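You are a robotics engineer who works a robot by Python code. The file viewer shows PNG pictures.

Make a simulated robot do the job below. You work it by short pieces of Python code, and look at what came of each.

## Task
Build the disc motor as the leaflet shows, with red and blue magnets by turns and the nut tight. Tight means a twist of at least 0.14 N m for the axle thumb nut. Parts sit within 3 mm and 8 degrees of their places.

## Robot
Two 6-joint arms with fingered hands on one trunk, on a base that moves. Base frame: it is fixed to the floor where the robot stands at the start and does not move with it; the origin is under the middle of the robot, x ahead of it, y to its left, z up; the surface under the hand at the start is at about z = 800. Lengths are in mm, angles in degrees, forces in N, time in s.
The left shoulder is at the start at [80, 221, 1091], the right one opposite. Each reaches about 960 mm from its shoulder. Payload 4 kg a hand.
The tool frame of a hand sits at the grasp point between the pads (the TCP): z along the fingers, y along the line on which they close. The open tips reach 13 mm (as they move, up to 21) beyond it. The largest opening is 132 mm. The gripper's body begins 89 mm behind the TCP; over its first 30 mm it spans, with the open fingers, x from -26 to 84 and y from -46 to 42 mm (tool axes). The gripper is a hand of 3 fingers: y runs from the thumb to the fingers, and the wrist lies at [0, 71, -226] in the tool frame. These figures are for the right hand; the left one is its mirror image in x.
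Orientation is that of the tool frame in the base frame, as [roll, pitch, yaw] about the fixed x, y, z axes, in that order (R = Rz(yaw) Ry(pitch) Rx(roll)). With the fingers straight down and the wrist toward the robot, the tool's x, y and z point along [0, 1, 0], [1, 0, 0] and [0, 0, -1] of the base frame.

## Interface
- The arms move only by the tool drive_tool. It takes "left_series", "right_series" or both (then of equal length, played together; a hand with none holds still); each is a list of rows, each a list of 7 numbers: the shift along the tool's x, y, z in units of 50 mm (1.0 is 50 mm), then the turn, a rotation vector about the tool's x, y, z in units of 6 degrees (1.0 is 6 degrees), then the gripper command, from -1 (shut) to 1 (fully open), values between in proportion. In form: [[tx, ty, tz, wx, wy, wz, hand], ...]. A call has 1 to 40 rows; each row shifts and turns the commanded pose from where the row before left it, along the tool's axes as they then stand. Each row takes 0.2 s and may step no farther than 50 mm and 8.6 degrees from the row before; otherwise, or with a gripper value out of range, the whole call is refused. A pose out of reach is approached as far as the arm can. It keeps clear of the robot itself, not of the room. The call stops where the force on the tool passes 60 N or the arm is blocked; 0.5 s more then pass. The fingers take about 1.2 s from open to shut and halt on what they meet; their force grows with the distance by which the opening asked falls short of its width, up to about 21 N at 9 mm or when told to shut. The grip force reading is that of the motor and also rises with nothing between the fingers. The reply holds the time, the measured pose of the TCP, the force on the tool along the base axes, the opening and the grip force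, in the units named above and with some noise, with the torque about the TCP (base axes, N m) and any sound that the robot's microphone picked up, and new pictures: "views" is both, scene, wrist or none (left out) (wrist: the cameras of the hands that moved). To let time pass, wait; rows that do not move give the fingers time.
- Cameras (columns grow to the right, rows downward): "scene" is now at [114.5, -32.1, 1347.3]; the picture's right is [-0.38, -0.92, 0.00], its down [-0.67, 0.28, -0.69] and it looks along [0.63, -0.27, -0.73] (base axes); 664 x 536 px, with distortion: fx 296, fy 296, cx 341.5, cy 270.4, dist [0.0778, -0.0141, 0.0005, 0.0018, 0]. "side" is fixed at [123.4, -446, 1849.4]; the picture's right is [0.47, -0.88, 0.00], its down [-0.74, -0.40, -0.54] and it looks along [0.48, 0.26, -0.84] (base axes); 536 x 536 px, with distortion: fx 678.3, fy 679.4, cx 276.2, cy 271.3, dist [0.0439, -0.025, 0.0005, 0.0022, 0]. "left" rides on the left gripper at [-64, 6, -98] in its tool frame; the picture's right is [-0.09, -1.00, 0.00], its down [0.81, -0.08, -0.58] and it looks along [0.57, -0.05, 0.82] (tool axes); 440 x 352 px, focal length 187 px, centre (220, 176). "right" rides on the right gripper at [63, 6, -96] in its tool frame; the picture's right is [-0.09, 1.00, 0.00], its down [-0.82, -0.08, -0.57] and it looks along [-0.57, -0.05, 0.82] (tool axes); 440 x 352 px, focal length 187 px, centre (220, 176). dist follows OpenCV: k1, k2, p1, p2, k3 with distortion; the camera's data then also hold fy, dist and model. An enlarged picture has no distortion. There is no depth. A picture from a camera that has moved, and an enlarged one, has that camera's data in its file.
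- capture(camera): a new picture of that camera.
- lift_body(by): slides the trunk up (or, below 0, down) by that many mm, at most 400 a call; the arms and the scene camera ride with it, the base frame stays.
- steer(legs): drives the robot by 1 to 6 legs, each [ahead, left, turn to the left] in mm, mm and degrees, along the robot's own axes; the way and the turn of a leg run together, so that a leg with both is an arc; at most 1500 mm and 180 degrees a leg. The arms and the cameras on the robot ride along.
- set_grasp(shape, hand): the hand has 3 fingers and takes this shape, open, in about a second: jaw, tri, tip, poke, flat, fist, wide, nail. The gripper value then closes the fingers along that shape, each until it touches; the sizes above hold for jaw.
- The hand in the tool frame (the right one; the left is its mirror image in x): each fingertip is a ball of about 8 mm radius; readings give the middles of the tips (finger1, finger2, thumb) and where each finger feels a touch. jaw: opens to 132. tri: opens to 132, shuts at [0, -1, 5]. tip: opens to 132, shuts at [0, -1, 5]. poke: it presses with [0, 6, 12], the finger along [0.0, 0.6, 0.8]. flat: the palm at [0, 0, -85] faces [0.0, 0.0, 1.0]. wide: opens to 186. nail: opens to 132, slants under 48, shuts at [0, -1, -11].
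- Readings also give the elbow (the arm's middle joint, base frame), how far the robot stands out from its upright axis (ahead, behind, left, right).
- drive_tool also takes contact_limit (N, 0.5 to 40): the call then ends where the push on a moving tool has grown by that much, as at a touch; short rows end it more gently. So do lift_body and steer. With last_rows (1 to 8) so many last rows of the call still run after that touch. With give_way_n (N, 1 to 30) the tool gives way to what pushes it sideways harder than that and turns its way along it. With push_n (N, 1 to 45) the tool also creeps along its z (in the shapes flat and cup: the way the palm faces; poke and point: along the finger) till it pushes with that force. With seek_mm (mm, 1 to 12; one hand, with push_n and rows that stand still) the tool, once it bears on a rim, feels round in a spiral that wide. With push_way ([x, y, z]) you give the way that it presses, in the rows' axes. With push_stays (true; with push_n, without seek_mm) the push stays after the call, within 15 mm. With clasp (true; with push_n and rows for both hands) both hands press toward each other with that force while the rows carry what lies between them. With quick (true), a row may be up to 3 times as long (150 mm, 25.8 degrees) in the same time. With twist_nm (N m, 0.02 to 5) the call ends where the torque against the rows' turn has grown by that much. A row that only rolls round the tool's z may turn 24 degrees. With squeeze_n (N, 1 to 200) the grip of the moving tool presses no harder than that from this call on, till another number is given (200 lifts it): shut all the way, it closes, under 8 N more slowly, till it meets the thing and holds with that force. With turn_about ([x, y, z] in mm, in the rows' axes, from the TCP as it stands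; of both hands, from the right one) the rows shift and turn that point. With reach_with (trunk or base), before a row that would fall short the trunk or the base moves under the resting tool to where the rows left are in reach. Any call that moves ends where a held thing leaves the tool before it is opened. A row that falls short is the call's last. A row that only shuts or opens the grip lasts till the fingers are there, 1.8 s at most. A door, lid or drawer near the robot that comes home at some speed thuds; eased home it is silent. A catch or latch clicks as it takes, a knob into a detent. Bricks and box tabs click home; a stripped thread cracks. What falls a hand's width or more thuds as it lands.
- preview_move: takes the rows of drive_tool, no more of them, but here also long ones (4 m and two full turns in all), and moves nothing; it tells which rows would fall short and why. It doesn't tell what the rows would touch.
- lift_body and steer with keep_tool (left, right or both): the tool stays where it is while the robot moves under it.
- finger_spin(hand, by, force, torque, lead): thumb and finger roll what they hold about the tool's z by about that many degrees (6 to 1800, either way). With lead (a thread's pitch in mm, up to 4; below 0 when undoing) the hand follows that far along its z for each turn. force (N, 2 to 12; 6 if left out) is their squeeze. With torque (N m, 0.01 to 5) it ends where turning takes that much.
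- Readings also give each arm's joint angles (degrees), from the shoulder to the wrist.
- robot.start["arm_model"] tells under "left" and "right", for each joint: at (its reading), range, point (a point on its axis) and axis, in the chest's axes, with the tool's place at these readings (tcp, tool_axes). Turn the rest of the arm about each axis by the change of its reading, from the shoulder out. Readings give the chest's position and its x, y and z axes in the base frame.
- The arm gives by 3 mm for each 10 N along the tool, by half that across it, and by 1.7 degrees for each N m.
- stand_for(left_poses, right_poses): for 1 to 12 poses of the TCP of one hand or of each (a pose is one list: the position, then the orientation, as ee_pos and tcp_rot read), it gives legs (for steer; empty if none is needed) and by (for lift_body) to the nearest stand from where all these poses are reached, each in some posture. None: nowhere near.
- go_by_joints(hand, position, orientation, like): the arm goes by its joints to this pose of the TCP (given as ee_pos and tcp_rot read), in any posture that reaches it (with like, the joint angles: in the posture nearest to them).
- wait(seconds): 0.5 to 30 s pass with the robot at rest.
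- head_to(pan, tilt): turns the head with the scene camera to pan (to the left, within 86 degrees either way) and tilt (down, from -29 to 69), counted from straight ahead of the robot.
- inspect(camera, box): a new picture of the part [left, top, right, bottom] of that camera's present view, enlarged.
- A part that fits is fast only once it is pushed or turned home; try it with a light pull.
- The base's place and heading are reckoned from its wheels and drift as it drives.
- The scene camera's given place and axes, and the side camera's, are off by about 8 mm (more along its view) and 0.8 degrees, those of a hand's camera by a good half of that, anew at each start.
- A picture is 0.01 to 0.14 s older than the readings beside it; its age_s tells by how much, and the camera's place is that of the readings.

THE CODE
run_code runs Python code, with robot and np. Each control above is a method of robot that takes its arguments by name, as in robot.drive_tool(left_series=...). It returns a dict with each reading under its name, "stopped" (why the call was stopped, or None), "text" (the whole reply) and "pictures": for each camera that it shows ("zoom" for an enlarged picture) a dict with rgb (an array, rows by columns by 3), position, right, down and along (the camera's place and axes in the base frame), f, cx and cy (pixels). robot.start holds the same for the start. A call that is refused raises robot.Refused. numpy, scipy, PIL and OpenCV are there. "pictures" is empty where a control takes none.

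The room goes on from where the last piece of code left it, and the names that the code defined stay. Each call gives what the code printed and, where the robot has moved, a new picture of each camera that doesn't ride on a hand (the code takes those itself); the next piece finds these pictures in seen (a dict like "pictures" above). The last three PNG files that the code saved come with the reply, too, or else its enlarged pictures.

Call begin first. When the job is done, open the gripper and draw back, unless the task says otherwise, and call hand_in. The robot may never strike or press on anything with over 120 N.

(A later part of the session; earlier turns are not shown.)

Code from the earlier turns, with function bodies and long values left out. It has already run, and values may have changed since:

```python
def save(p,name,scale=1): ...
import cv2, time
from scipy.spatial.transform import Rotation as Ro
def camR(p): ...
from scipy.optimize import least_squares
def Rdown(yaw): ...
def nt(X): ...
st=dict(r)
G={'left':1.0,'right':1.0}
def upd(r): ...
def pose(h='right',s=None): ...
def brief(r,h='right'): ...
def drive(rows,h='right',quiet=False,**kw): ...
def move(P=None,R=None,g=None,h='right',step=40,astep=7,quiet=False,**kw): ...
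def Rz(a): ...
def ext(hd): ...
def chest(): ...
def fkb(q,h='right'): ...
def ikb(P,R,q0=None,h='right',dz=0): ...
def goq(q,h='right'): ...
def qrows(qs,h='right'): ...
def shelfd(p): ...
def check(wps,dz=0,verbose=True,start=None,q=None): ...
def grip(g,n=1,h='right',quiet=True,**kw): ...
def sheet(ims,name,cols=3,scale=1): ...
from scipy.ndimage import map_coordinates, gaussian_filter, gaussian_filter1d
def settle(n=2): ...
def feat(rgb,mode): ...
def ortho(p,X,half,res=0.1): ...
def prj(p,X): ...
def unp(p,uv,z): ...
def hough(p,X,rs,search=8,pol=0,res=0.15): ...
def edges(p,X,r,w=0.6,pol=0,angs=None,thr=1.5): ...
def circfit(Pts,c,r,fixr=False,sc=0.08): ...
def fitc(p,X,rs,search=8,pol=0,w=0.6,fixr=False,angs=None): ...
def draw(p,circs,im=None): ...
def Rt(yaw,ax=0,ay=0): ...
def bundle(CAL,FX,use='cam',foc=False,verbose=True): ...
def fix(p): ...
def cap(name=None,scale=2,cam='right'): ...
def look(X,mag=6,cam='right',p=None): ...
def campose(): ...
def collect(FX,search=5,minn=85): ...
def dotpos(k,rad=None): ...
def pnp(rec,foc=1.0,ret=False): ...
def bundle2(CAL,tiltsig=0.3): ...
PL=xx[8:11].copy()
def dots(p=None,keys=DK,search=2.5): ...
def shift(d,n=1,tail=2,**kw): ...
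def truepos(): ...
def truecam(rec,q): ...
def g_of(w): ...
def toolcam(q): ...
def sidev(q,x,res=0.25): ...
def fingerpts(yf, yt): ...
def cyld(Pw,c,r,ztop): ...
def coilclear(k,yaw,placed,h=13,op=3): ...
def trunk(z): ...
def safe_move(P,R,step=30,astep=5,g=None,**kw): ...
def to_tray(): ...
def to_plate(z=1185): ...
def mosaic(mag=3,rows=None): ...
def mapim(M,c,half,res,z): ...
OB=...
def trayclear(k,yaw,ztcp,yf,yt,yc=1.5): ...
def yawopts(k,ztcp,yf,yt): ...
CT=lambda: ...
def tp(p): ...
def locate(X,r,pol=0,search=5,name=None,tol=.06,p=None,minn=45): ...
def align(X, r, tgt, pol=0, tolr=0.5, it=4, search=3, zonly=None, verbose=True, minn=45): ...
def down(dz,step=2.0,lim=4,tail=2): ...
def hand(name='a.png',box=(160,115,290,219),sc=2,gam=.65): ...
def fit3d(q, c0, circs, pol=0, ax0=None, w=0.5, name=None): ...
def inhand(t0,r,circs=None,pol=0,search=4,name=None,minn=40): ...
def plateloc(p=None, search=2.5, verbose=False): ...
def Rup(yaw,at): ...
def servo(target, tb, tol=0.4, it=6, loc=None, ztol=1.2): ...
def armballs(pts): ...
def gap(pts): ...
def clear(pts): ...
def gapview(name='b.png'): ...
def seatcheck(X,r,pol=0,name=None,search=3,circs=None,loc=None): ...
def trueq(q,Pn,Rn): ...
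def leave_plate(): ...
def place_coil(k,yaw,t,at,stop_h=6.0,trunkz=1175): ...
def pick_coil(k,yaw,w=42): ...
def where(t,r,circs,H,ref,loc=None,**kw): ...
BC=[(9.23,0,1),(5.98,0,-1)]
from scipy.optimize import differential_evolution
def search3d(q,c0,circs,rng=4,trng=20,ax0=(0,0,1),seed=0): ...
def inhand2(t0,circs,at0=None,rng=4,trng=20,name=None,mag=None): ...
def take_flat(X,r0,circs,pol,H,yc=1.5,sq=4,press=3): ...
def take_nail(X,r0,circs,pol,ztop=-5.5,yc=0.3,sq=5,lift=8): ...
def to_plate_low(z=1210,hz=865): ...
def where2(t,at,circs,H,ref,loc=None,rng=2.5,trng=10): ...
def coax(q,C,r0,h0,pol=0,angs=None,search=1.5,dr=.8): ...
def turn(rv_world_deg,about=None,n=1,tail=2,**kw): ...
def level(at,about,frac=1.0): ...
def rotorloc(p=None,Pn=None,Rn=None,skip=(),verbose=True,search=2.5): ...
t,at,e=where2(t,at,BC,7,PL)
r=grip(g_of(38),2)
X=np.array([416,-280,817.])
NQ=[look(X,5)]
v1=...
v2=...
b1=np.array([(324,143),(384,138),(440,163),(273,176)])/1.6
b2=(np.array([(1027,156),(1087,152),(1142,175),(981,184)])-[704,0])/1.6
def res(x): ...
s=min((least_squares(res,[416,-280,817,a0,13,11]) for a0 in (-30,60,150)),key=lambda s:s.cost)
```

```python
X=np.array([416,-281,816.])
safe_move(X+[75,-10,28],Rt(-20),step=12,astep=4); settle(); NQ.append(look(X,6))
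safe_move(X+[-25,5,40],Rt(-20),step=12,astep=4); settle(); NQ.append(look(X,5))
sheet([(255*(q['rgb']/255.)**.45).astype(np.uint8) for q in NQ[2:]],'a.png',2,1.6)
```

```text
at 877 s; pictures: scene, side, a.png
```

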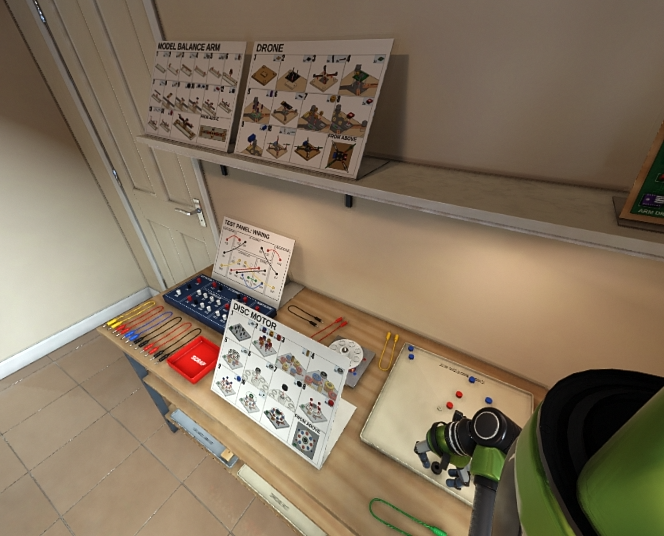

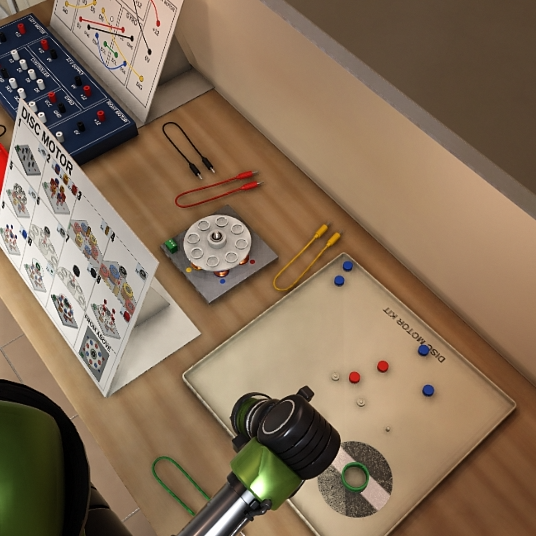

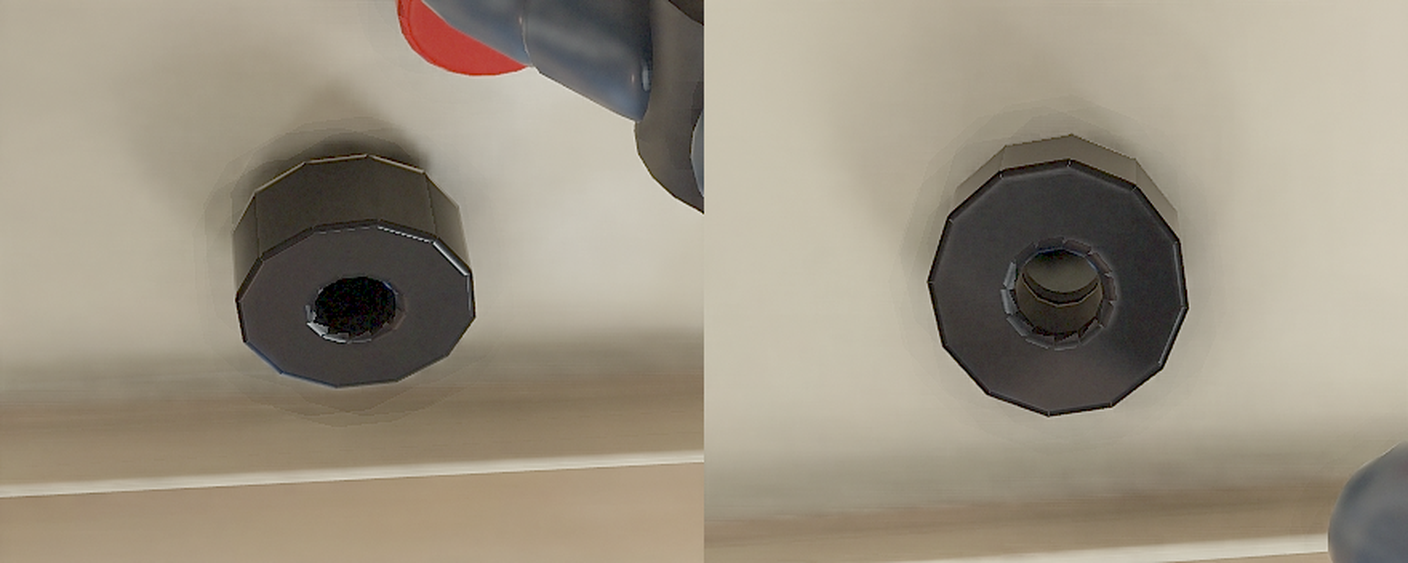

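```python
v3=np.array([(309,227),(376,220),(435,238),(471,273),(475,320),(448,358),(396,381),(338,387),(282,374),(245,344),(237,300),(261,258)])/1.6
v4=(np.array([(1001,169),(1070,160),(1136,184),(1181,240),(1188,306),(1165,366),(1111,406),(1050,416),(987,393),(940,344),(929,282),(949,218)])-[704,0])/1.6
b3=np.array([(305,163),(367,155),(424,171),(255,192)])/1.6; b4=(np.array([(1006,146),(1072,134),(1136,158)])-[704,0])/1.6
def res(x):
    a=np.radians(x[3]-30*np.arange(12)); V=np.c_[x[0]+x[4]*np.cos(a),x[1]+x[4]*np.sin(a),np.full(12,x[2])]; B=V[[0,1,2,11]]-[0,0,x[5]]
    return np.r_[(prj(NQ[2],V)+.5-v3).ravel(),(prj(NQ[3],V)+.5-v4).ravel(),(prj(NQ[2],B)+.5-b3).ravel(),(prj(NQ[3],B[:3])+.5-b4).ravel()]
s=min((least_squares(res,[416,-280,817,a0,13,11]) for a0 in (-30,60,150)),key=lambda s:s.cost); print(s.x,s.fun.std(),'bottom',s.x[2]-s.x[5]); NX=s.x
q=NQ[3]; C=NX[:3]; im=(255*(q['rgb']/255.)**.45).astype(np.uint8)
save(draw(q,[(C,5.6),(C-[0,0,1],4.4),(C-[0,0,10],4.4,(255,0,0)),(C-[0,0,12],4.4,(255,255,0)),(C-[0,0,14],4.4,(0,255,255))],im)[80:280,120:320],'a.png',4)
```

```text
[ 415.85 -281.19  819.61  179.01  -12.84    9.6 ] 1.1115800730944254 bottom 810.0096339679769
at 877 s; pictures: a.png
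```

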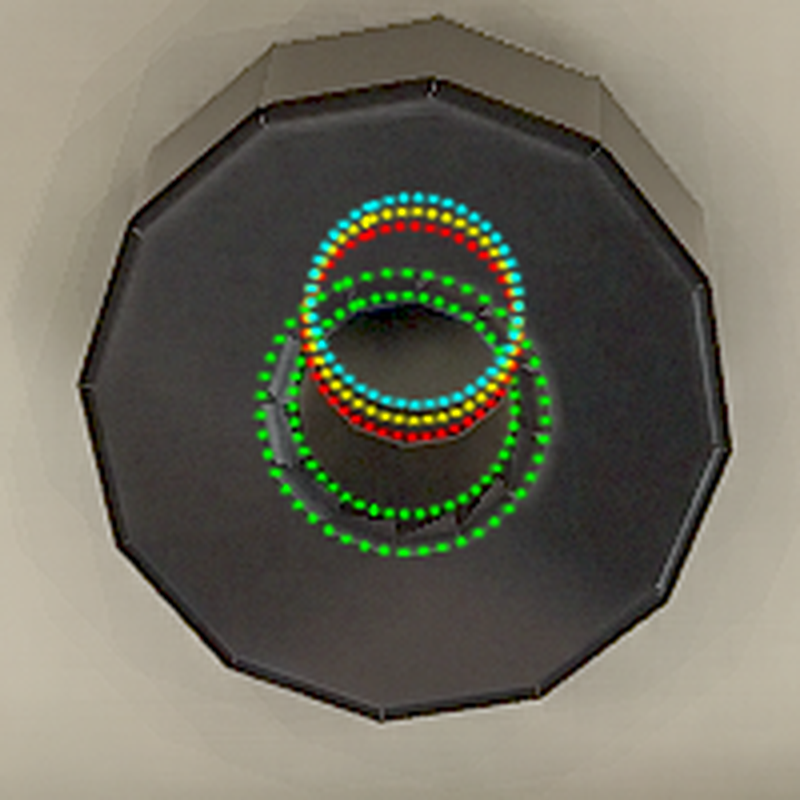

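```python
RN=12.92;HN=9.6
def nutpts(x,Rl,cam):
    # returns edge sample points and their outward normals, (n,k,3)
    x=np.atleast_2d(x); Rx=Rl@Ro.from_rotvec(np.radians(np.c_[x[:,3],x[:,4],0*x[:,3]])).as_matrix()@Ro.from_rotvec(np.radians(np.c_[0*x[:,5],0*x[:,5],x[:,5]])).as_matrix()
    a=np.radians(15+30*np.arange(12)); s=np.linspace(-.8,.8,6)*RN*np.sin(np.pi/12); N=np.repeat(np.c_[np.cos(a),np.sin(a),0*a],6,0); Tn=np.c_[-N[:,1],N[:,0],N[:,2]]
    E=N*RN*np.cos(np.pi/12)+Tn*np.tile(s,12)[:,None]; E=np.r_[E,E-[0,0,HN]]; N=np.r_[N,N]
    W=x[:,None,:3]+np.einsum('nij,kj->nki',Rx,E); Nw=np.einsum('nij,kj->nki',Rx,N)
    f=((cam-W)*Nw).sum(2); w=np.ones(W.shape[:2]); w[:,72:]=f[:,72:]>0; w[:,:72]=np.where(f[:,:72]>0,.5,1)
    return W,Nw,w,Rx
def nutfit(X,ax0=(0,0,1),rng=3,trng=6,phi=(-15,15),name=None,p=None,fixz=False):
    p=p or cap(); X=np.array(X,float); q=look(X-[0,0,3],min(6,352/(187*(34+2*rng)/((X-p['position'])@p['along']))),p=p)
    im=gaussian_filter((q['rgb'].astype(np.float32)/255)**.45*255,(1,1,0)); CR=camR(q); Rl=Ro.align_vectors([ax0],[[0,0,1]])[0].as_matrix()
    def samp(W):
        Xc=(W-q['position'])@CR; u=(q['f']*Xc[...,0]/Xc[...,2]+q['cx']-.5); v=(q['f']*Xc[...,1]/Xc[...,2]+q['cy']-.5)
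        return cv2.remap(im,u.astype(np.float32),v.astype(np.float32),cv2.INTER_LINEAR,borderMode=cv2.BORDER_REPLICATE)
    def cost(x):
        x=np.atleast_2d(x.T).copy(); x[:,:3]+=X; W,N,w,_=nutpts(x,Rl,q['position']); g=np.linalg.norm(samp(W+N*.18)-samp(W-N*.18),axis=2)
        return -(w*np.sqrt(np.minimum(g,120))).sum(1)/84
    ss=[differential_evolution(cost,[(-rng,rng)]*3+[(-trng,trng)]*2+[phi],popsize=30,maxiter=200,tol=5e-4,vectorized=True,updating='deferred',seed=k,polish=False) for k in range(2)]
    s=min(ss,key=lambda s:s.fun); x=s.x.copy(); x[:3]+=X; W,N,w,Rx=nutpts(x,Rl,q['position']); P,R=tp(q); ax=Rx[0][:,2]
    o=((q['rgb']/255.)**.45*255).astype(np.uint8)
    for u,v in prj(q,W[0][w[0]>0]): cv2.circle(o,(int(u*16),int(v*16)),10,(0,255,0),-1,cv2.LINE_AA,4)
    if name: save(o,name,1.8)
    L=dict(c=x[:3],t=R.T@(x[:3]-P),at=R.T@ax,ax=ax,phi=x[5],P=P,R=R,im=o,score=-s.fun,p=p)
    print('  nut',L['c'],'tool',L['t'],'tilt tool',np.degrees(L['at'][:2]),'world',np.degrees(ax[:2]),'phi',round(x[5],1),'score',round(-s.fun,2),'agree',np.abs(ss[0].x-ss[1].x).max().round(2)); return L
X=NX[:3].copy(); grip(g_of(34),2)
safe_move(X+[0,0,24],Rt(-16),step=8,astep=4); settle()
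L=nutfit(X,name='a.png')
```

```text
nut [ 415.98 -281.18  818.52] tool [-1.07  0.46 25.52] tilt tool [2.36 0.29] world [ 2.12 -0.81] phi -1.6 score 9.59 agree 0.11
at 879 s; pictures: scene, side, a.png
```

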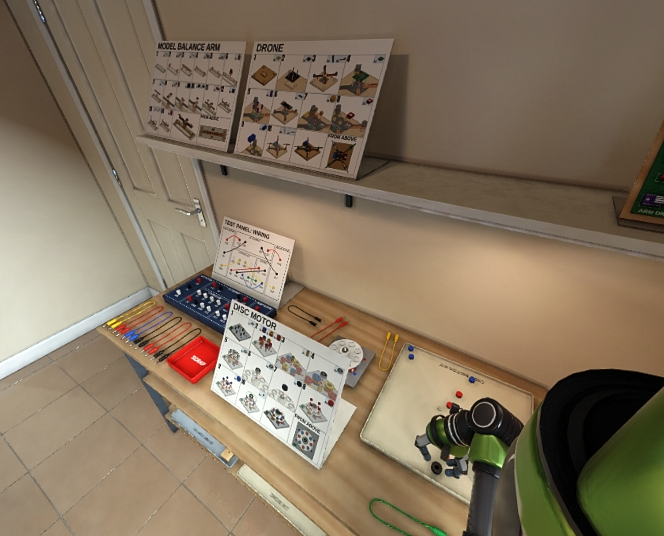

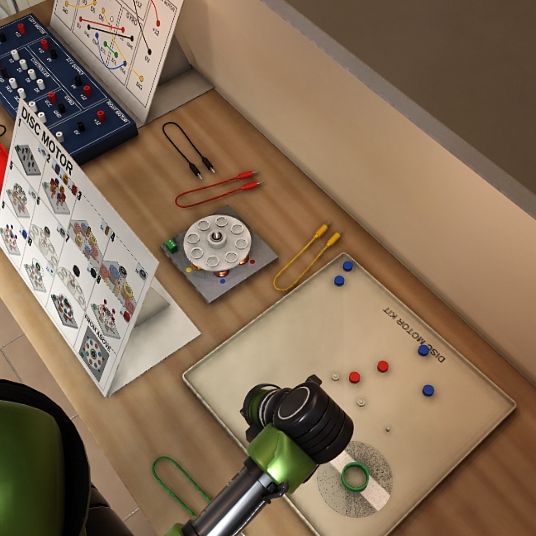

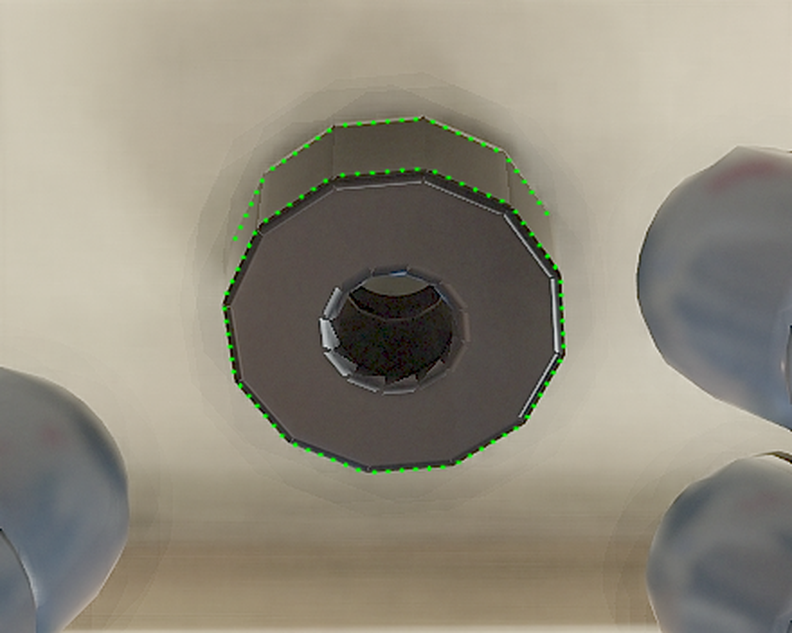

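```python
for HN in (9.2,8.8,8.5):
    print(HN); L=nutfit(X,name='a.png')
```

```text
9.2
  nut [ 416.34 -281.32  819.24] tool [-0.68  0.5  24.79] tilt tool [1.61 0.33] world [ 1.38 -0.64] phi -1.6 score 9.67 agree 0.1
8.8
  nut [ 416.74 -281.48  820.01] tool [-0.26  0.54 24.02] tilt tool [0.92 0.12] world [ 0.78 -0.24] phi -1.3 score 9.7 agree 0.07
8.5
  nut [ 417.01 -281.61  820.55] tool [ 0.04  0.58 23.48] tilt tool [0.39 0.27] world [ 0.23 -0.24] phi -1.4 score 9.66 agree 0.11
at 879 s; pictures: a.png
```

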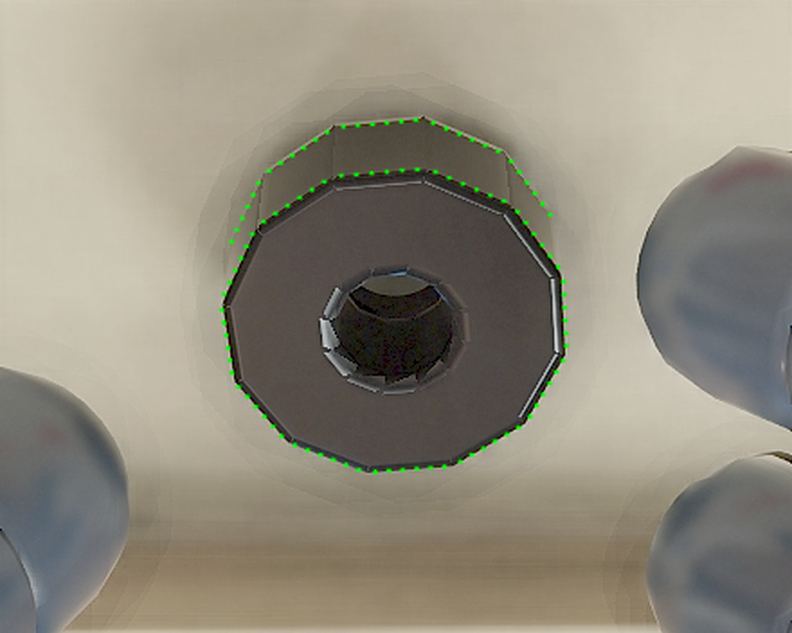

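```python
RN=13.0;HN=9.0
def nalign(X,tgt,tol=.6,it=5):
    for i in range(it):
        L=nutfit(X,rng=2.5,trng=3); X=L['c']; d=L['c']-(L['P']+L['R']@np.array([tgt[0],tgt[1],tgt[2] or 0]))
        if tgt[2] is None: d[2]=0
        if np.linalg.norm(d[:2])<tol and abs(d[2])<.6 or i==it-1: break
        shift(d)
    return L
L=nalign(X,(0,1.4,None))
r=down(L['t'][2]-4.5,2.5,lim=3); L=nalign(L['c'],(0,1.4,None))
r=down(L['t'][2]-1.0,0.6,lim=2.5); L0=nutfit(L['c'],rng=2.5,trng=3); brief(r)
r=grip(-1,1,squeeze_n=8); r=settle(2); brief(r)
L1=nutfit(L0['c'],rng=2.5,trng=6)
r=shift([0,0,8],n=4); brief(r); P,R=campose(); L=nutfit(P+R@L1['t'],rng=2.5,trng=8,name='a.png')
```

```text
nut [ 416.15 -281.25  818.89] tool [-0.89  0.48 25.15] tilt tool [1.17 0.22] world [ 1.   -0.41] phi -1.4 score 9.71 agree 0.06
  nut [ 416.1  -281.27  818.84] tool [-0.82  0.49 25.11] tilt tool [1.26 0.29] world [ 1.07 -0.5 ] phi -1.4 score 9.7 agree 0.09
  nut [ 415.18 -280.06  818.73] tool [ 0.5   2.19 24.98] tilt tool [1.12 0.11] world [ 0.89 -0.17] phi -1.5 score 9.72 agree 0.1
  nut [ 415.27 -280.07  818.75] tool [ 0.47  2.13 24.96] tilt tool [1.15 0.1 ] world [ 0.92 -0.18] phi -1.3 score 9.73 agree 0.09
  nut [ 415.25 -280.66  818.9 ] tool [ 0.52  1.09 24.79] tilt tool [1.28 0.03] world [ 1.1  -0.25] phi -1.2 score 9.68 agree 0.12
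  down 20.288413304372632 went 21.0 F [0.0, -0.4, 0.0] stop None
  nut [ 414.52 -280.99  817.94] tool [-0.39  0.67  4.16] tilt tool [1.34 0.32] world [ 1.1  -0.57] phi -1.4 score 9.62 agree 0.11
  nut [ 414.52 -281.06  817.97] tool [-0.49  0.76  4.23] tilt tool [1.39 0.37] world [ 1.12 -0.63] phi -1.9 score 9.57 agree 0.14
  nut [ 413.78 -280.09  818.51] tool [0.58 1.62 3.86] tilt tool [1.33 0.13] world [ 1.21 -0.36] phi -1.1 score 9.65 agree 0.07
  nut [ 413.71 -280.13  818.51] tool [0.51 1.59 3.87] tilt tool [1.27 0.3 ] world [ 1.1 -0.5] phi -1.2 score 9.65 agree 0.07
  down 2.8663967063450597 went 1.8 F [0.3, -0.5, 0.2] stop None
  nut [ 414.77 -279.85  818.52] tool [-0.18  2.11  1.41] tilt tool [1.33 0.44] world [ 1.08 -0.69] phi -1.5 score 9.59 agree 0.04
t 888.1 pos [415.2, -279.0, 821.3] rot [180.0, -0.1, -16.1] F [0.3, -0.5, 0.2] M [-0.02, -0.01, 0.06] w 32.7 gf 0.0 stop None
t 889.9 pos [415.3, -278.9, 821.3] rot [180.0, -0.1, -16.1] F [-0.1, -0.3, 0.1] M [0.03, -0.02, 0.02] w 16.9 gf 7.7 stop None
   > right_touch: [[8.6, 10.9, 4.7], [-7.7, 10.8, 5.9], [-0.2, -11.3, 3.5]]
  nut [ 415.36 -278.53  819.09] tool [-0.04  0.81  0.85] tilt tool [ 0.64 -2.71] world [1.29 2.52] phi -0.7 score 7.04 agree 0.09
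t 891.3 pos [415.5, -278.6, 828.8] rot [180.0, -0.1, -16.1] F [-0.1, -0.7, -0.7] M [-0.01, 0.03, -0.03] w 16.9 gf 8.2 stop None
   > right_touch: [[8.1, 11.6, 4.9], [-8.5, 11.2, 5.1], [-0.2, -11.1, 3.8]]
  nut [ 415.19 -280.8   827.49] tool [-0.07  1.24  0.89] tilt tool [0.39 1.65] world [-0.21 -1.55] phi -2.5 score 7.2 agree 0.08
at 891 s; pictures: scene, side, a.png
```

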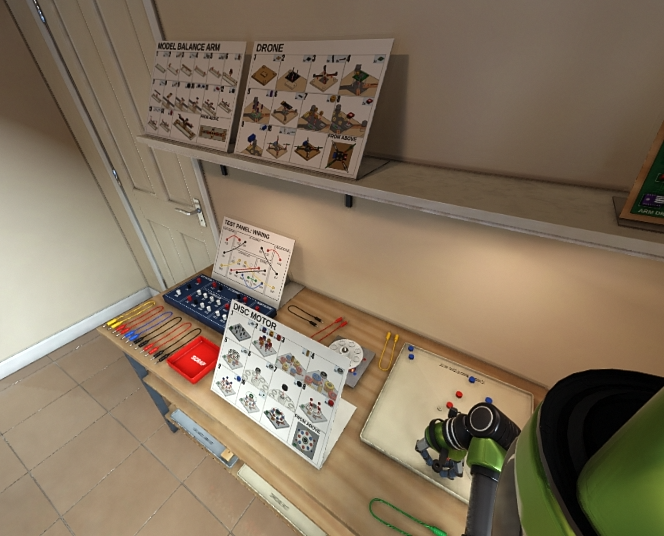

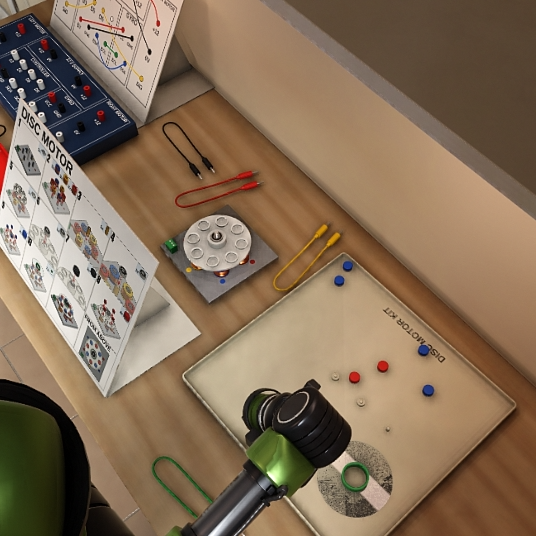

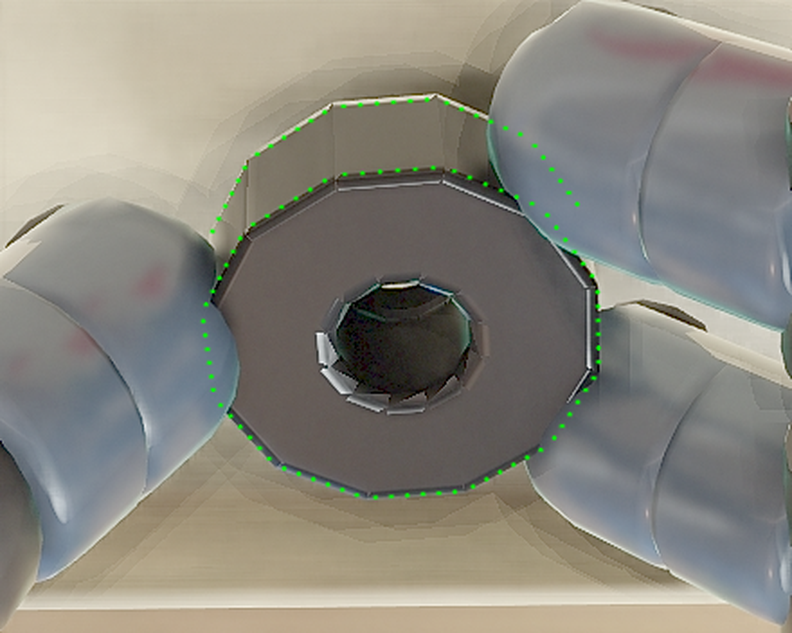

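```python
OB.pop('nut',None)
def nuthand(t,name=None,trng=6):
    p=cap(); P,R=tp(p); L=nutfit(P+R@t,ax0=R@[0,0,-1.],rng=2,trng=trng,name=name,p=p); at=L['at']-np.radians([1.2,0.3,0]); return L['t'],at/np.linalg.norm(at),L
t=L['t']; P,R=pose(); safe_move(P+[5,0,35],R,step=8)
safe_move([560,-240,880],Rt(-20),step=15); t,at,L=nuthand(t)
safe_move([690,-150,900],Rt(-15),step=15); trunk(1230); t,at,L=nuthand(t); tb=t-at*13.5
T=PL+[0,0,59]; R=Rup(0,at)
safe_move(T+[0,0,14]-R@tb,R,step=12,astep=3); settle()
t,at,L=nuthand(t); tb=t-at*13.5; R=Rup(0,at)
safe_move(T+[0,0,7]-R@tb,R,step=4,astep=2); settle()
t,at,L=nuthand(t,'b.png'); tb=t-at*13.5
d,P,Rn=servo(T+[0,0,2.5],tb,tol=.4,it=8); print(st['right_tcp_rot'],[l for l in st['text'].split('\n') if 'allow' in l]); hand(box=(150,95,300,215))
```

```text
nut [ 558.9  -241.66  877.62] tool [0.17 0.55 0.87] tilt tool [ 1.86 -0.47] world [ 2.02 -0.45] phi -7.3 score 7.87 agree 0.25
  nut [ 689.08 -148.93  899.13] tool [0.22 0.95 0.98] tilt tool [1.64 0.54] world [ 1.44 -0.82] phi -2.2 score 7.9 agree 0.06
  nut [702.69 -10.76 898.97] tool [0.03 1.61 1.13] tilt tool [1.35 2.73] world [ 0.57 -2.74] phi 13.0 score 7.72 agree 0.07
  nut [703.06 -10.14 893.95] tool [-0.01  1.65  1.23] tilt tool [1.53 2.6 ] world [1.09 0.02] phi 13.7 score 7.55 agree 6.02
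  err [ 0.05  1.48 -4.17] ['Yf', 'Bl']
  err [-0.43 -0.33 -0.42] ['Yf', 'Bl']
  err [0.84 0.06 0.24] ['Yf', 'Bl']
  err [-0.96 -0.   -0.11] ['Yf', 'Bl']
  err [ 0.58  0.34 -0.5 ] ['Yf', 'Bl']
  err [ 0.5   0.34 -0.52] ['Yf', 'Bl']
  err [-0.23 -0.58 -0.96] ['Yf', 'Bl']
  err [-0.   -0.35 -0.28] ['Yf', 'Bl']
[177.4, -0.3, 0.0] ["right joints allow a turn about the tool's z of: [60.0, -30.0]"]
at 912 s; pictures: scene, side, b.png, a.png
```

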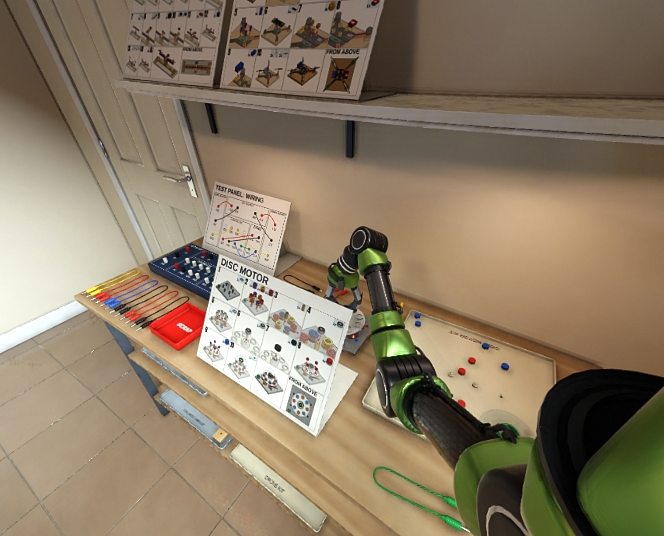

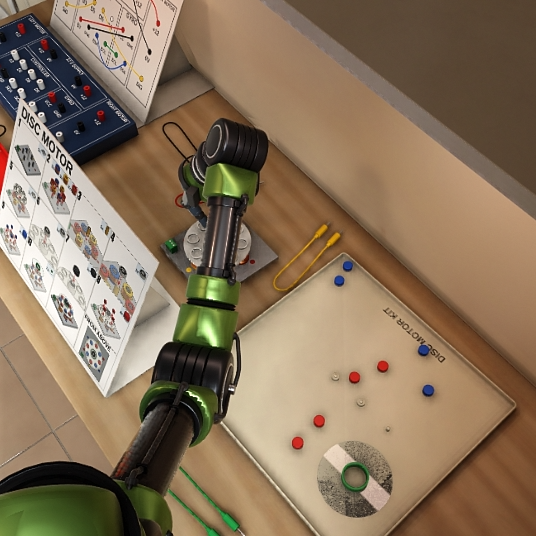

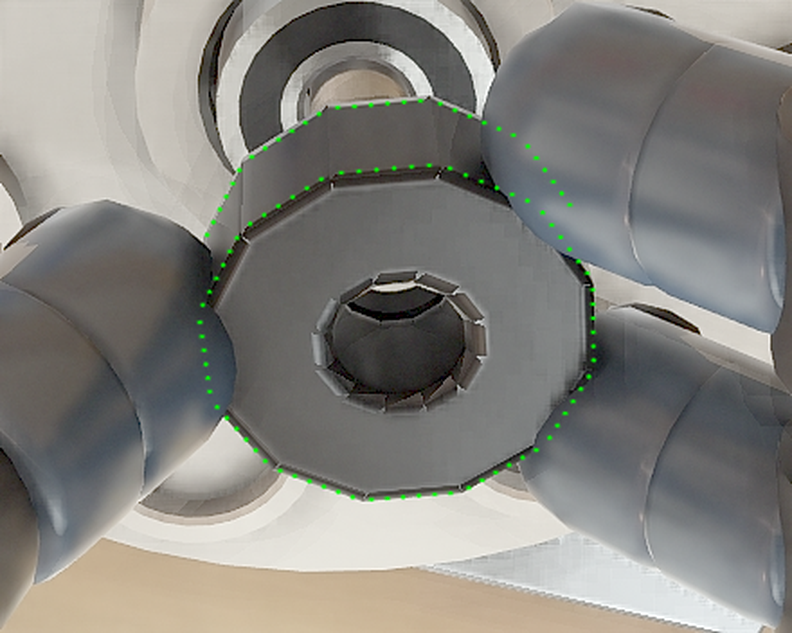

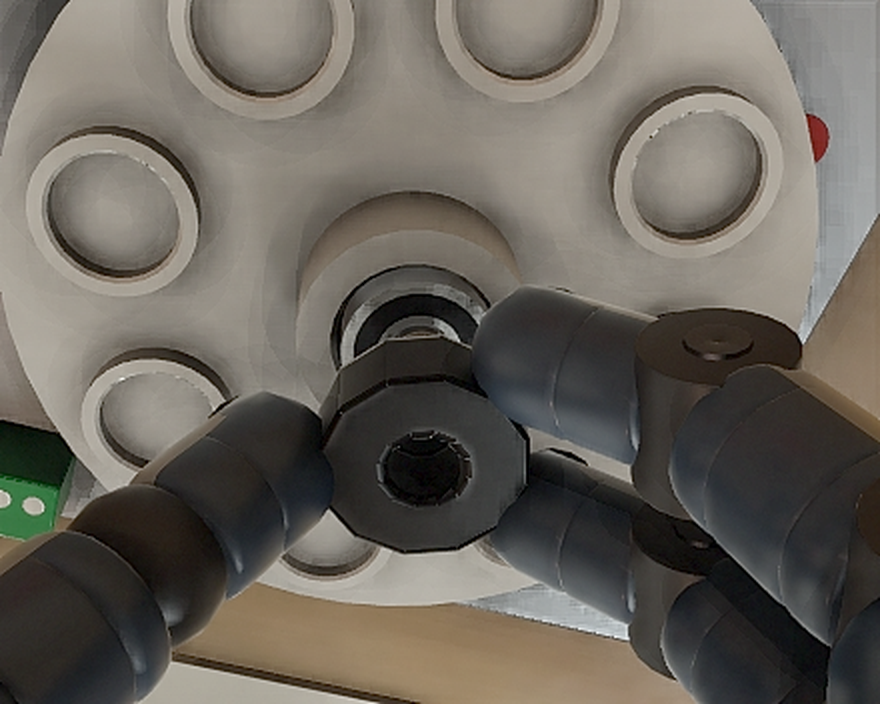

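```python
def nutwhere(t,name=None,trng=6):
    p=cap(); Pn,Rn,_=plateloc(p); P,R=tp(p); L=nutfit(P+R@t,rng=2.5,trng=trng,name=name,p=p,phi=(-17,17)); W=Pn+Rn@L['t']-PL
    print('  nut top rel plate',W,'collar bottom h',round(W[2]-13.5,2),'world tilt',np.degrees((Rn@(L['at']-np.radians([1.2,0.3,0])))[:2]).round(1),'phi',round(L['phi'],1),'plate corr',(Pn-P).round(1),'turn',np.degrees(Ro.from_matrix(Rn@R.T).as_rotvec())[2].round(2)); return L['t'],W
r=down(10,0.5,lim=3); brief(r); t,W=nutwhere(t,'a.png')
```

```text
down 10 went 9.4 F [-1.5, -1.5, 2.0] stop None
t 916.6 pos [702.5, -7.6, 880.7] rot [177.4, -0.3, 0.0] F [-1.5, -1.5, 2.0] M [-0.03, 0.06, -0.01] w 17.2 gf 7.8 stop None
   > right_touch: [[7.3, 10.8, 5.1], [-9.5, 10.8, 5.5], [0.5, -11.2, 3.8]]
  nut [703.05  -7.17 882.03] tool [ 0.62  1.06 -0.36] tilt tool [ 0.36 -1.86] world [0.12 4.39] phi -14.0 score 7.41 agree 0.48
  nut top rel plate [ 1.06  0.5  67.42] collar bottom h 53.92 world tilt [-1.1  4.7] phi -14.0 plate corr [ 0.4 -1.9 -1.2] turn 0.15
at 917 s; pictures: scene, side, a.png
```

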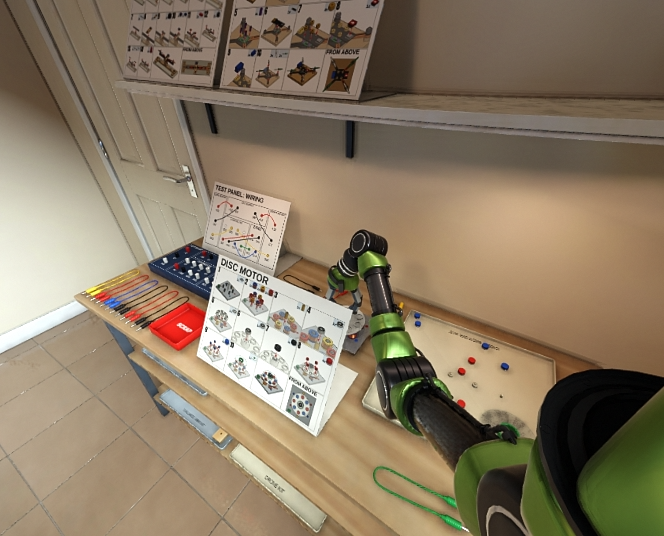

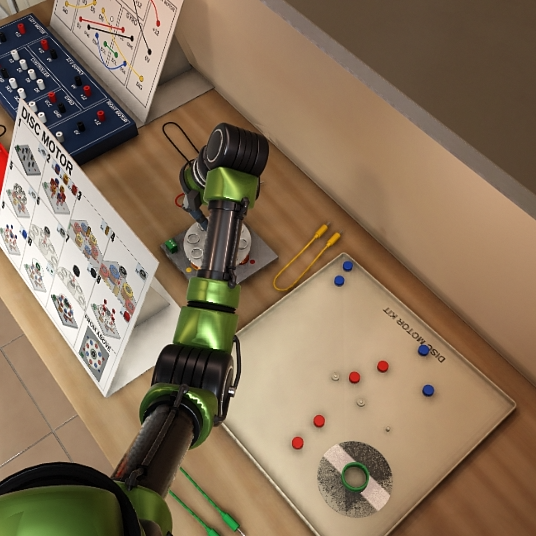

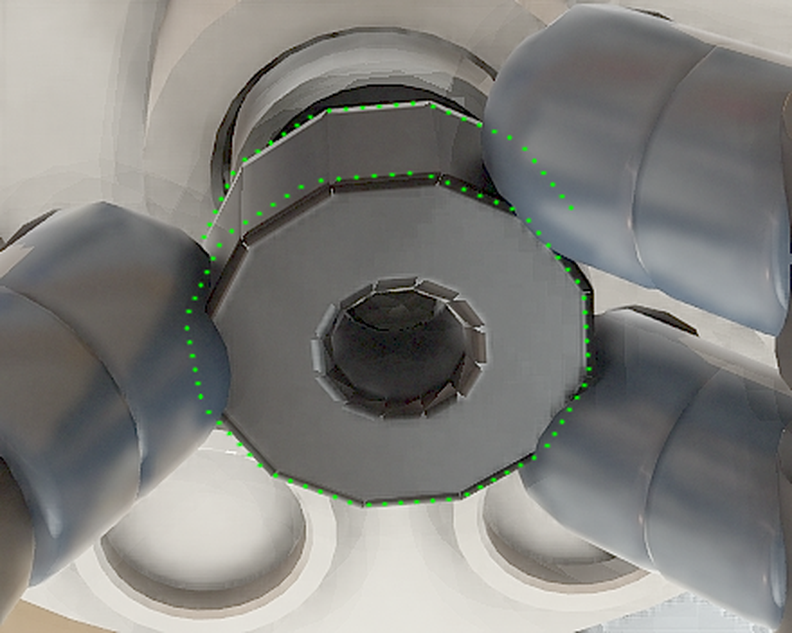

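```python
for y in (0,-30,-45,-60,25): print(y,round(gap(ikb(pose()[0],Rdown(y))[2])),end='; ')
shift([0.0,-0.6,0])
tN=np.array([0.1,1.6,0.6])
R=pose()[1]; way=R.T@np.array([0,0,-1.]); w=way*3/6
r=drive([[0,0,0,0,0,0,-1]]*3+[[0,0,0,*map(float,w),-1]]*14+[[0,0,0,0,0,0,-1]]*2,push_n=3,push_way=[float(x) for x in way],turn_about=[float(x) for x in tN+[0,0,6]],twist_nm=0.12)
t,W=nutwhere(tN,'a.png',trng=4)
```

```text
0 61; -30 52; -45 41; -60 30; 25 59; t 921.3 pos [703.6, -9.6, 879.4] rot [177.2, -0.3, -41.7] F [-1.4, 0.9, 2.6] M [0.03, 0.01, 0.03] w 16.6 gf 7.8 stop None
   > right_touch: [[9.4, 10.9, 4.7], [-8.6, 10.9, 4.9], [-0.3, -11.1, 3.3]]
  nut [702.64  -8.89 880.01] tool [ 0.6   1.47 -0.71] tilt tool [0.01 2.69] world [-0.29  0.3 ] phi 4.1 score 7.92 agree 0.05
  nut top rel plate [ 0.53 -0.42 66.83] collar bottom h 53.33 world tilt [-1.   1.3] phi 4.1 plate corr [ 0.2 -1.1  0.2] turn -0.01
at 921 s; pictures: scene, side, a.png
```

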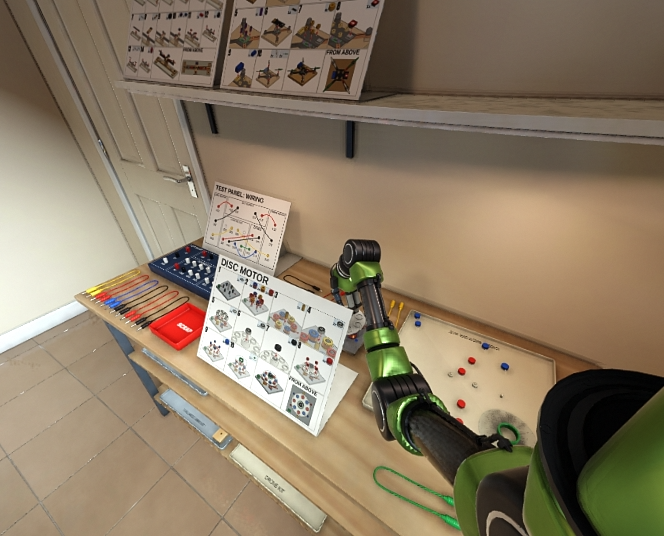

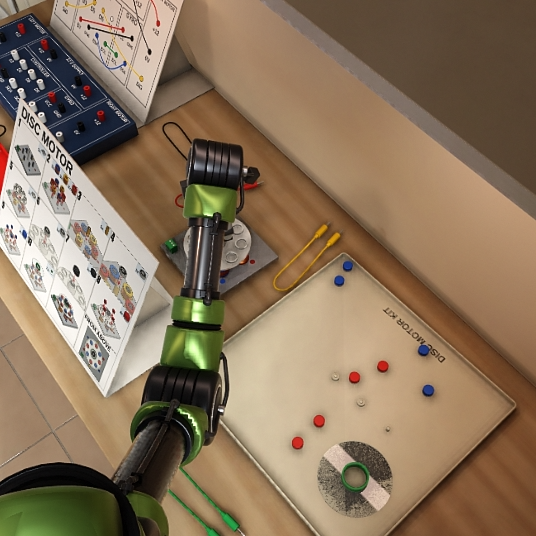

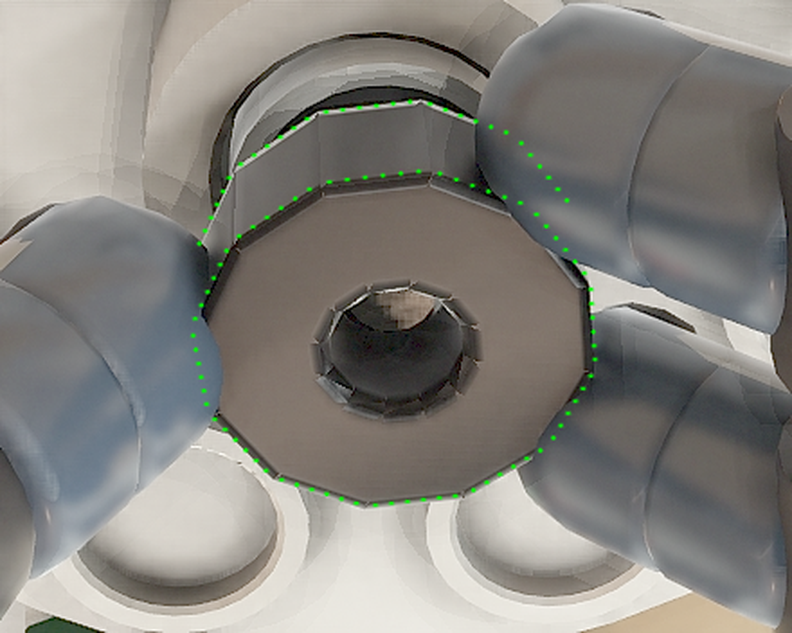

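```python
import inspect as _ins
r=settle(3); brief(r)
r=upd(robot.finger_spin(hand='right',by=360,force=6,torque=0.1,lead=1.25))
print(r['text'])
```

```text
t 922.0 pos [703.6, -9.6, 879.4] rot [177.2, -0.3, -41.7] F [-2.5, -0.3, 3.4] M [0.03, -0.01, 0.06] w 16.6 gf 8.2 stop None
   > right_touch: [[9.3, 9.8, 5.2], [-9.0, 10.7, 5.2], [0.8, -10.1, 3.9]]
clock: 984.6
left_ee_pos: [-279.6, 615.0, 827.4]
left_tcp_rot: [159.1, -20.0, 132.7]
left_ft_force: [-0.3, 0.1, 0.1]
left_mean force: [-0.05, -0.24, -0.06]
left_moment: [0.0, 0.02, -0.03]
left_grip_width: 132.0
left_finger_force: 0.0
left_shape: jaw
left_fingertips: [[-11.7, 73.7, 4.4], [11.6, 74.4, 5.3], [0.0, -75.4, 4.4]]
left_joint angles: [60.2, 19.4, 0.0, 104.7, -29.7, -114.9, -68.2]
left_elbow: [-185.8, 241.1, 889.9]
right_ee_pos: [702.7, -8.8, 879.9]
right_tcp_rot: [177.1, 0.7, -31.5]
right_ft_force: [-0.5, 1.0, -0.2]
right_mean force: [0.39, -0.41, -0.08]
right_moment: [-0.01, 0.01, 0.0]
right_grip_width: 20.7
right_finger_force: 0.0
right_shape: tip
right_fingertips: [[11.8, 17.2, 6.0], [-11.8, 18.9, 5.9], [-0.4, -21.8, 4.0]]
right_joint angles: [19.8, 40.5, 0.0, 79.9, 22.9, -90.0, 147.3]
right_elbow: [372.4, -168.6, 970.3]
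trunk travel left (down, up): [-483.0, 357.0]
robot x, y, heading: [-83.5, -133.8, 39.2]
stands out: [756.0, 290.0, 725.0, 486.0]
chest position: [-80.6, -134.8, 1230.9]
chest axes: [[0.7751, 0.6318, -0.0026], [-0.6319, 0.7751, -0.0005], [0.0017, 0.002, 1.0]]
head pan, tilt: [-30.1, 35.1]
fingers rolled: 290.0
strokes: 9
at 985 s; pictures: scene, side
```

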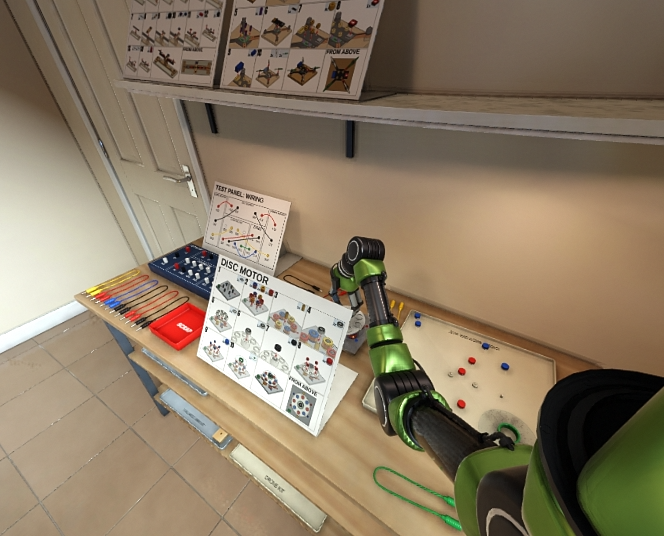

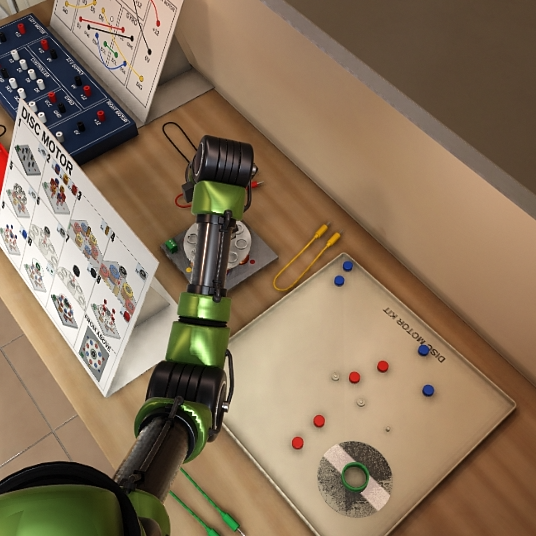

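```python
print(r['stopped']); 
print(r.keys())
q=hand('a.png',box=(130,95,320,247),sc=2)
t,W=nutwhere(np.array([0.1,1.6,1.5]),name='b.png',trng=4)
print(t)
```

```text
None
dict_keys(['stopped', 'text', 'clock', 'left_ee_pos', 'left_tcp_rot', 'left_ft_force', 'left_mean force', 'left_moment', 'left_grip_width', 'left_finger_force', 'left_shape', 'left_fingertips', 'left_joint angles', 'left_elbow', 'right_ee_pos', 'right_tcp_rot', 'right_ft_force', 'right_mean force', 'right_moment', 'right_grip_width', 'right_finger_force', 'right_shape', 'right_fingertips', 'right_joint angles', 'right_elbow', 'trunk travel left (down, up)', 'robot x, y, heading', 'stands out', 'chest position', 'chest axes', 'head pan, tilt', 'fingers rolled', 'strokes', 'pictures'])
  nut [702.72 -11.06 878.83] tool [0.82 0.09 0.05] tilt tool [-0.87  3.74] world [-0.78 -0.64] phi 3.4 score 9.46 agree 0.09
  nut top rel plate [ 0.64 -0.59 65.84] collar bottom h 52.34 world tilt [-1.6  0.2] phi 3.4 plate corr [0.3 0.9 0.4] turn -0.0
[0.82 0.09 0.05]
at 985 s; pictures: a.png, b.png
```

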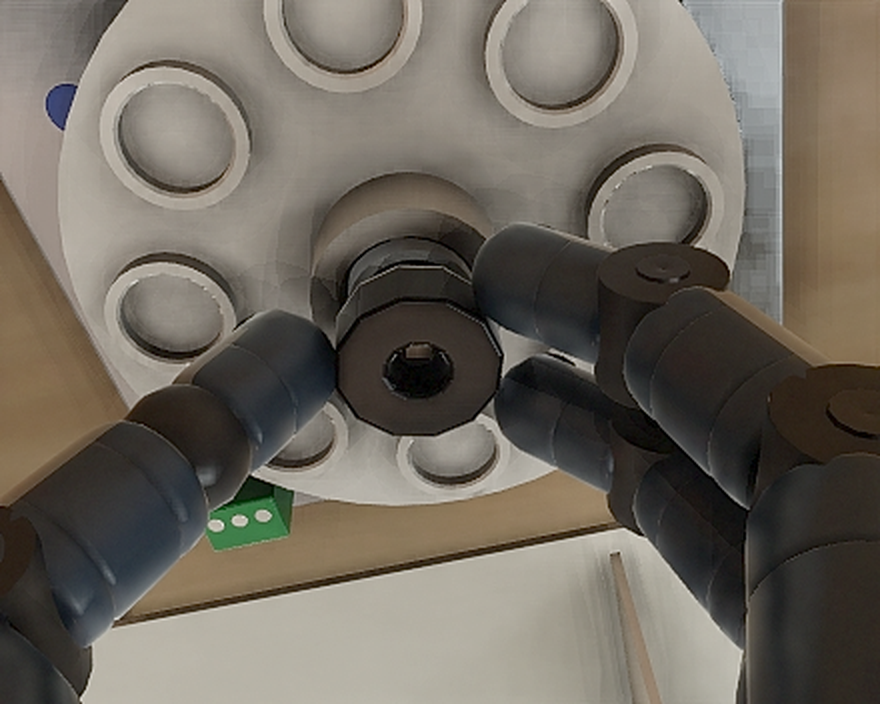

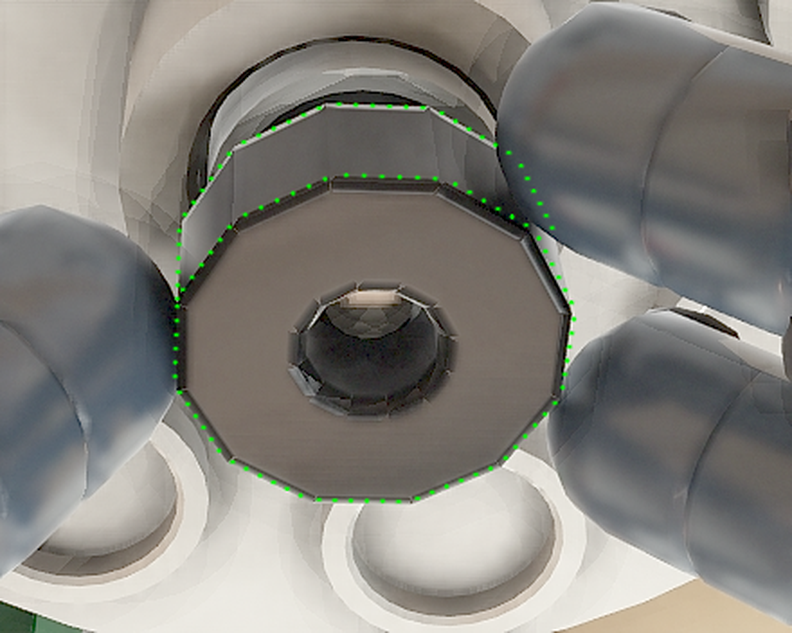

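```python
print(G, g_of(21), g_of(28))
P,R=pose()
Xn=P+R@t
G['right']=g_of(26)
r=grip(g_of(26),n=2); brief(r)
R2=Rdown(-20)
r=move(Xn-R2@np.array([0,1.4,0.6]),R2,step=1,astep=3,quiet=True); r=settle(3); brief(r)
t,W=nutwhere(np.array([0,1.4,0.6]),name='b.png',trng=4)
x=rotorloc()
```

```text
{'left': 1.0, 'right': -1} -0.6818181818181819 -0.5757575757575757
t 990.0 pos [702.7, -8.8, 879.9] rot [177.1, 0.7, -31.5] F [-0.3, 0.0, 0.3] M [0.01, 0.01, 0.02] w 21.0 gf 0.1 stop None
t 991.9 pos [703.4, -8.4, 880.3] rot [-179.7, -0.3, -20.2] F [-0.4, 0.0, 0.7] M [0.01, 0.02, -0.02] w 25.3 gf 0.1 stop None
  nut [703.59 -10.93 878.69] tool [-0.16  0.83  0.15] tilt tool [-0.25 -0.32] world [-0.34  0.18] phi 4.0 score 10.25 agree 0.03
  nut top rel plate [ 0.9  -0.35 66.23] collar bottom h 52.73 world tilt [-1.4  0.9] phi 4.0 plate corr [-0.3  1.   0.9] turn 0.08
  rotor hub top rel plate [ 0.2   0.67 43.63] angle-PA -1.37 tilt [-0.06  0.06] [0, 1, 2, 4, 7] rms 0.029
at 992 s; pictures: scene, side, b.png
```

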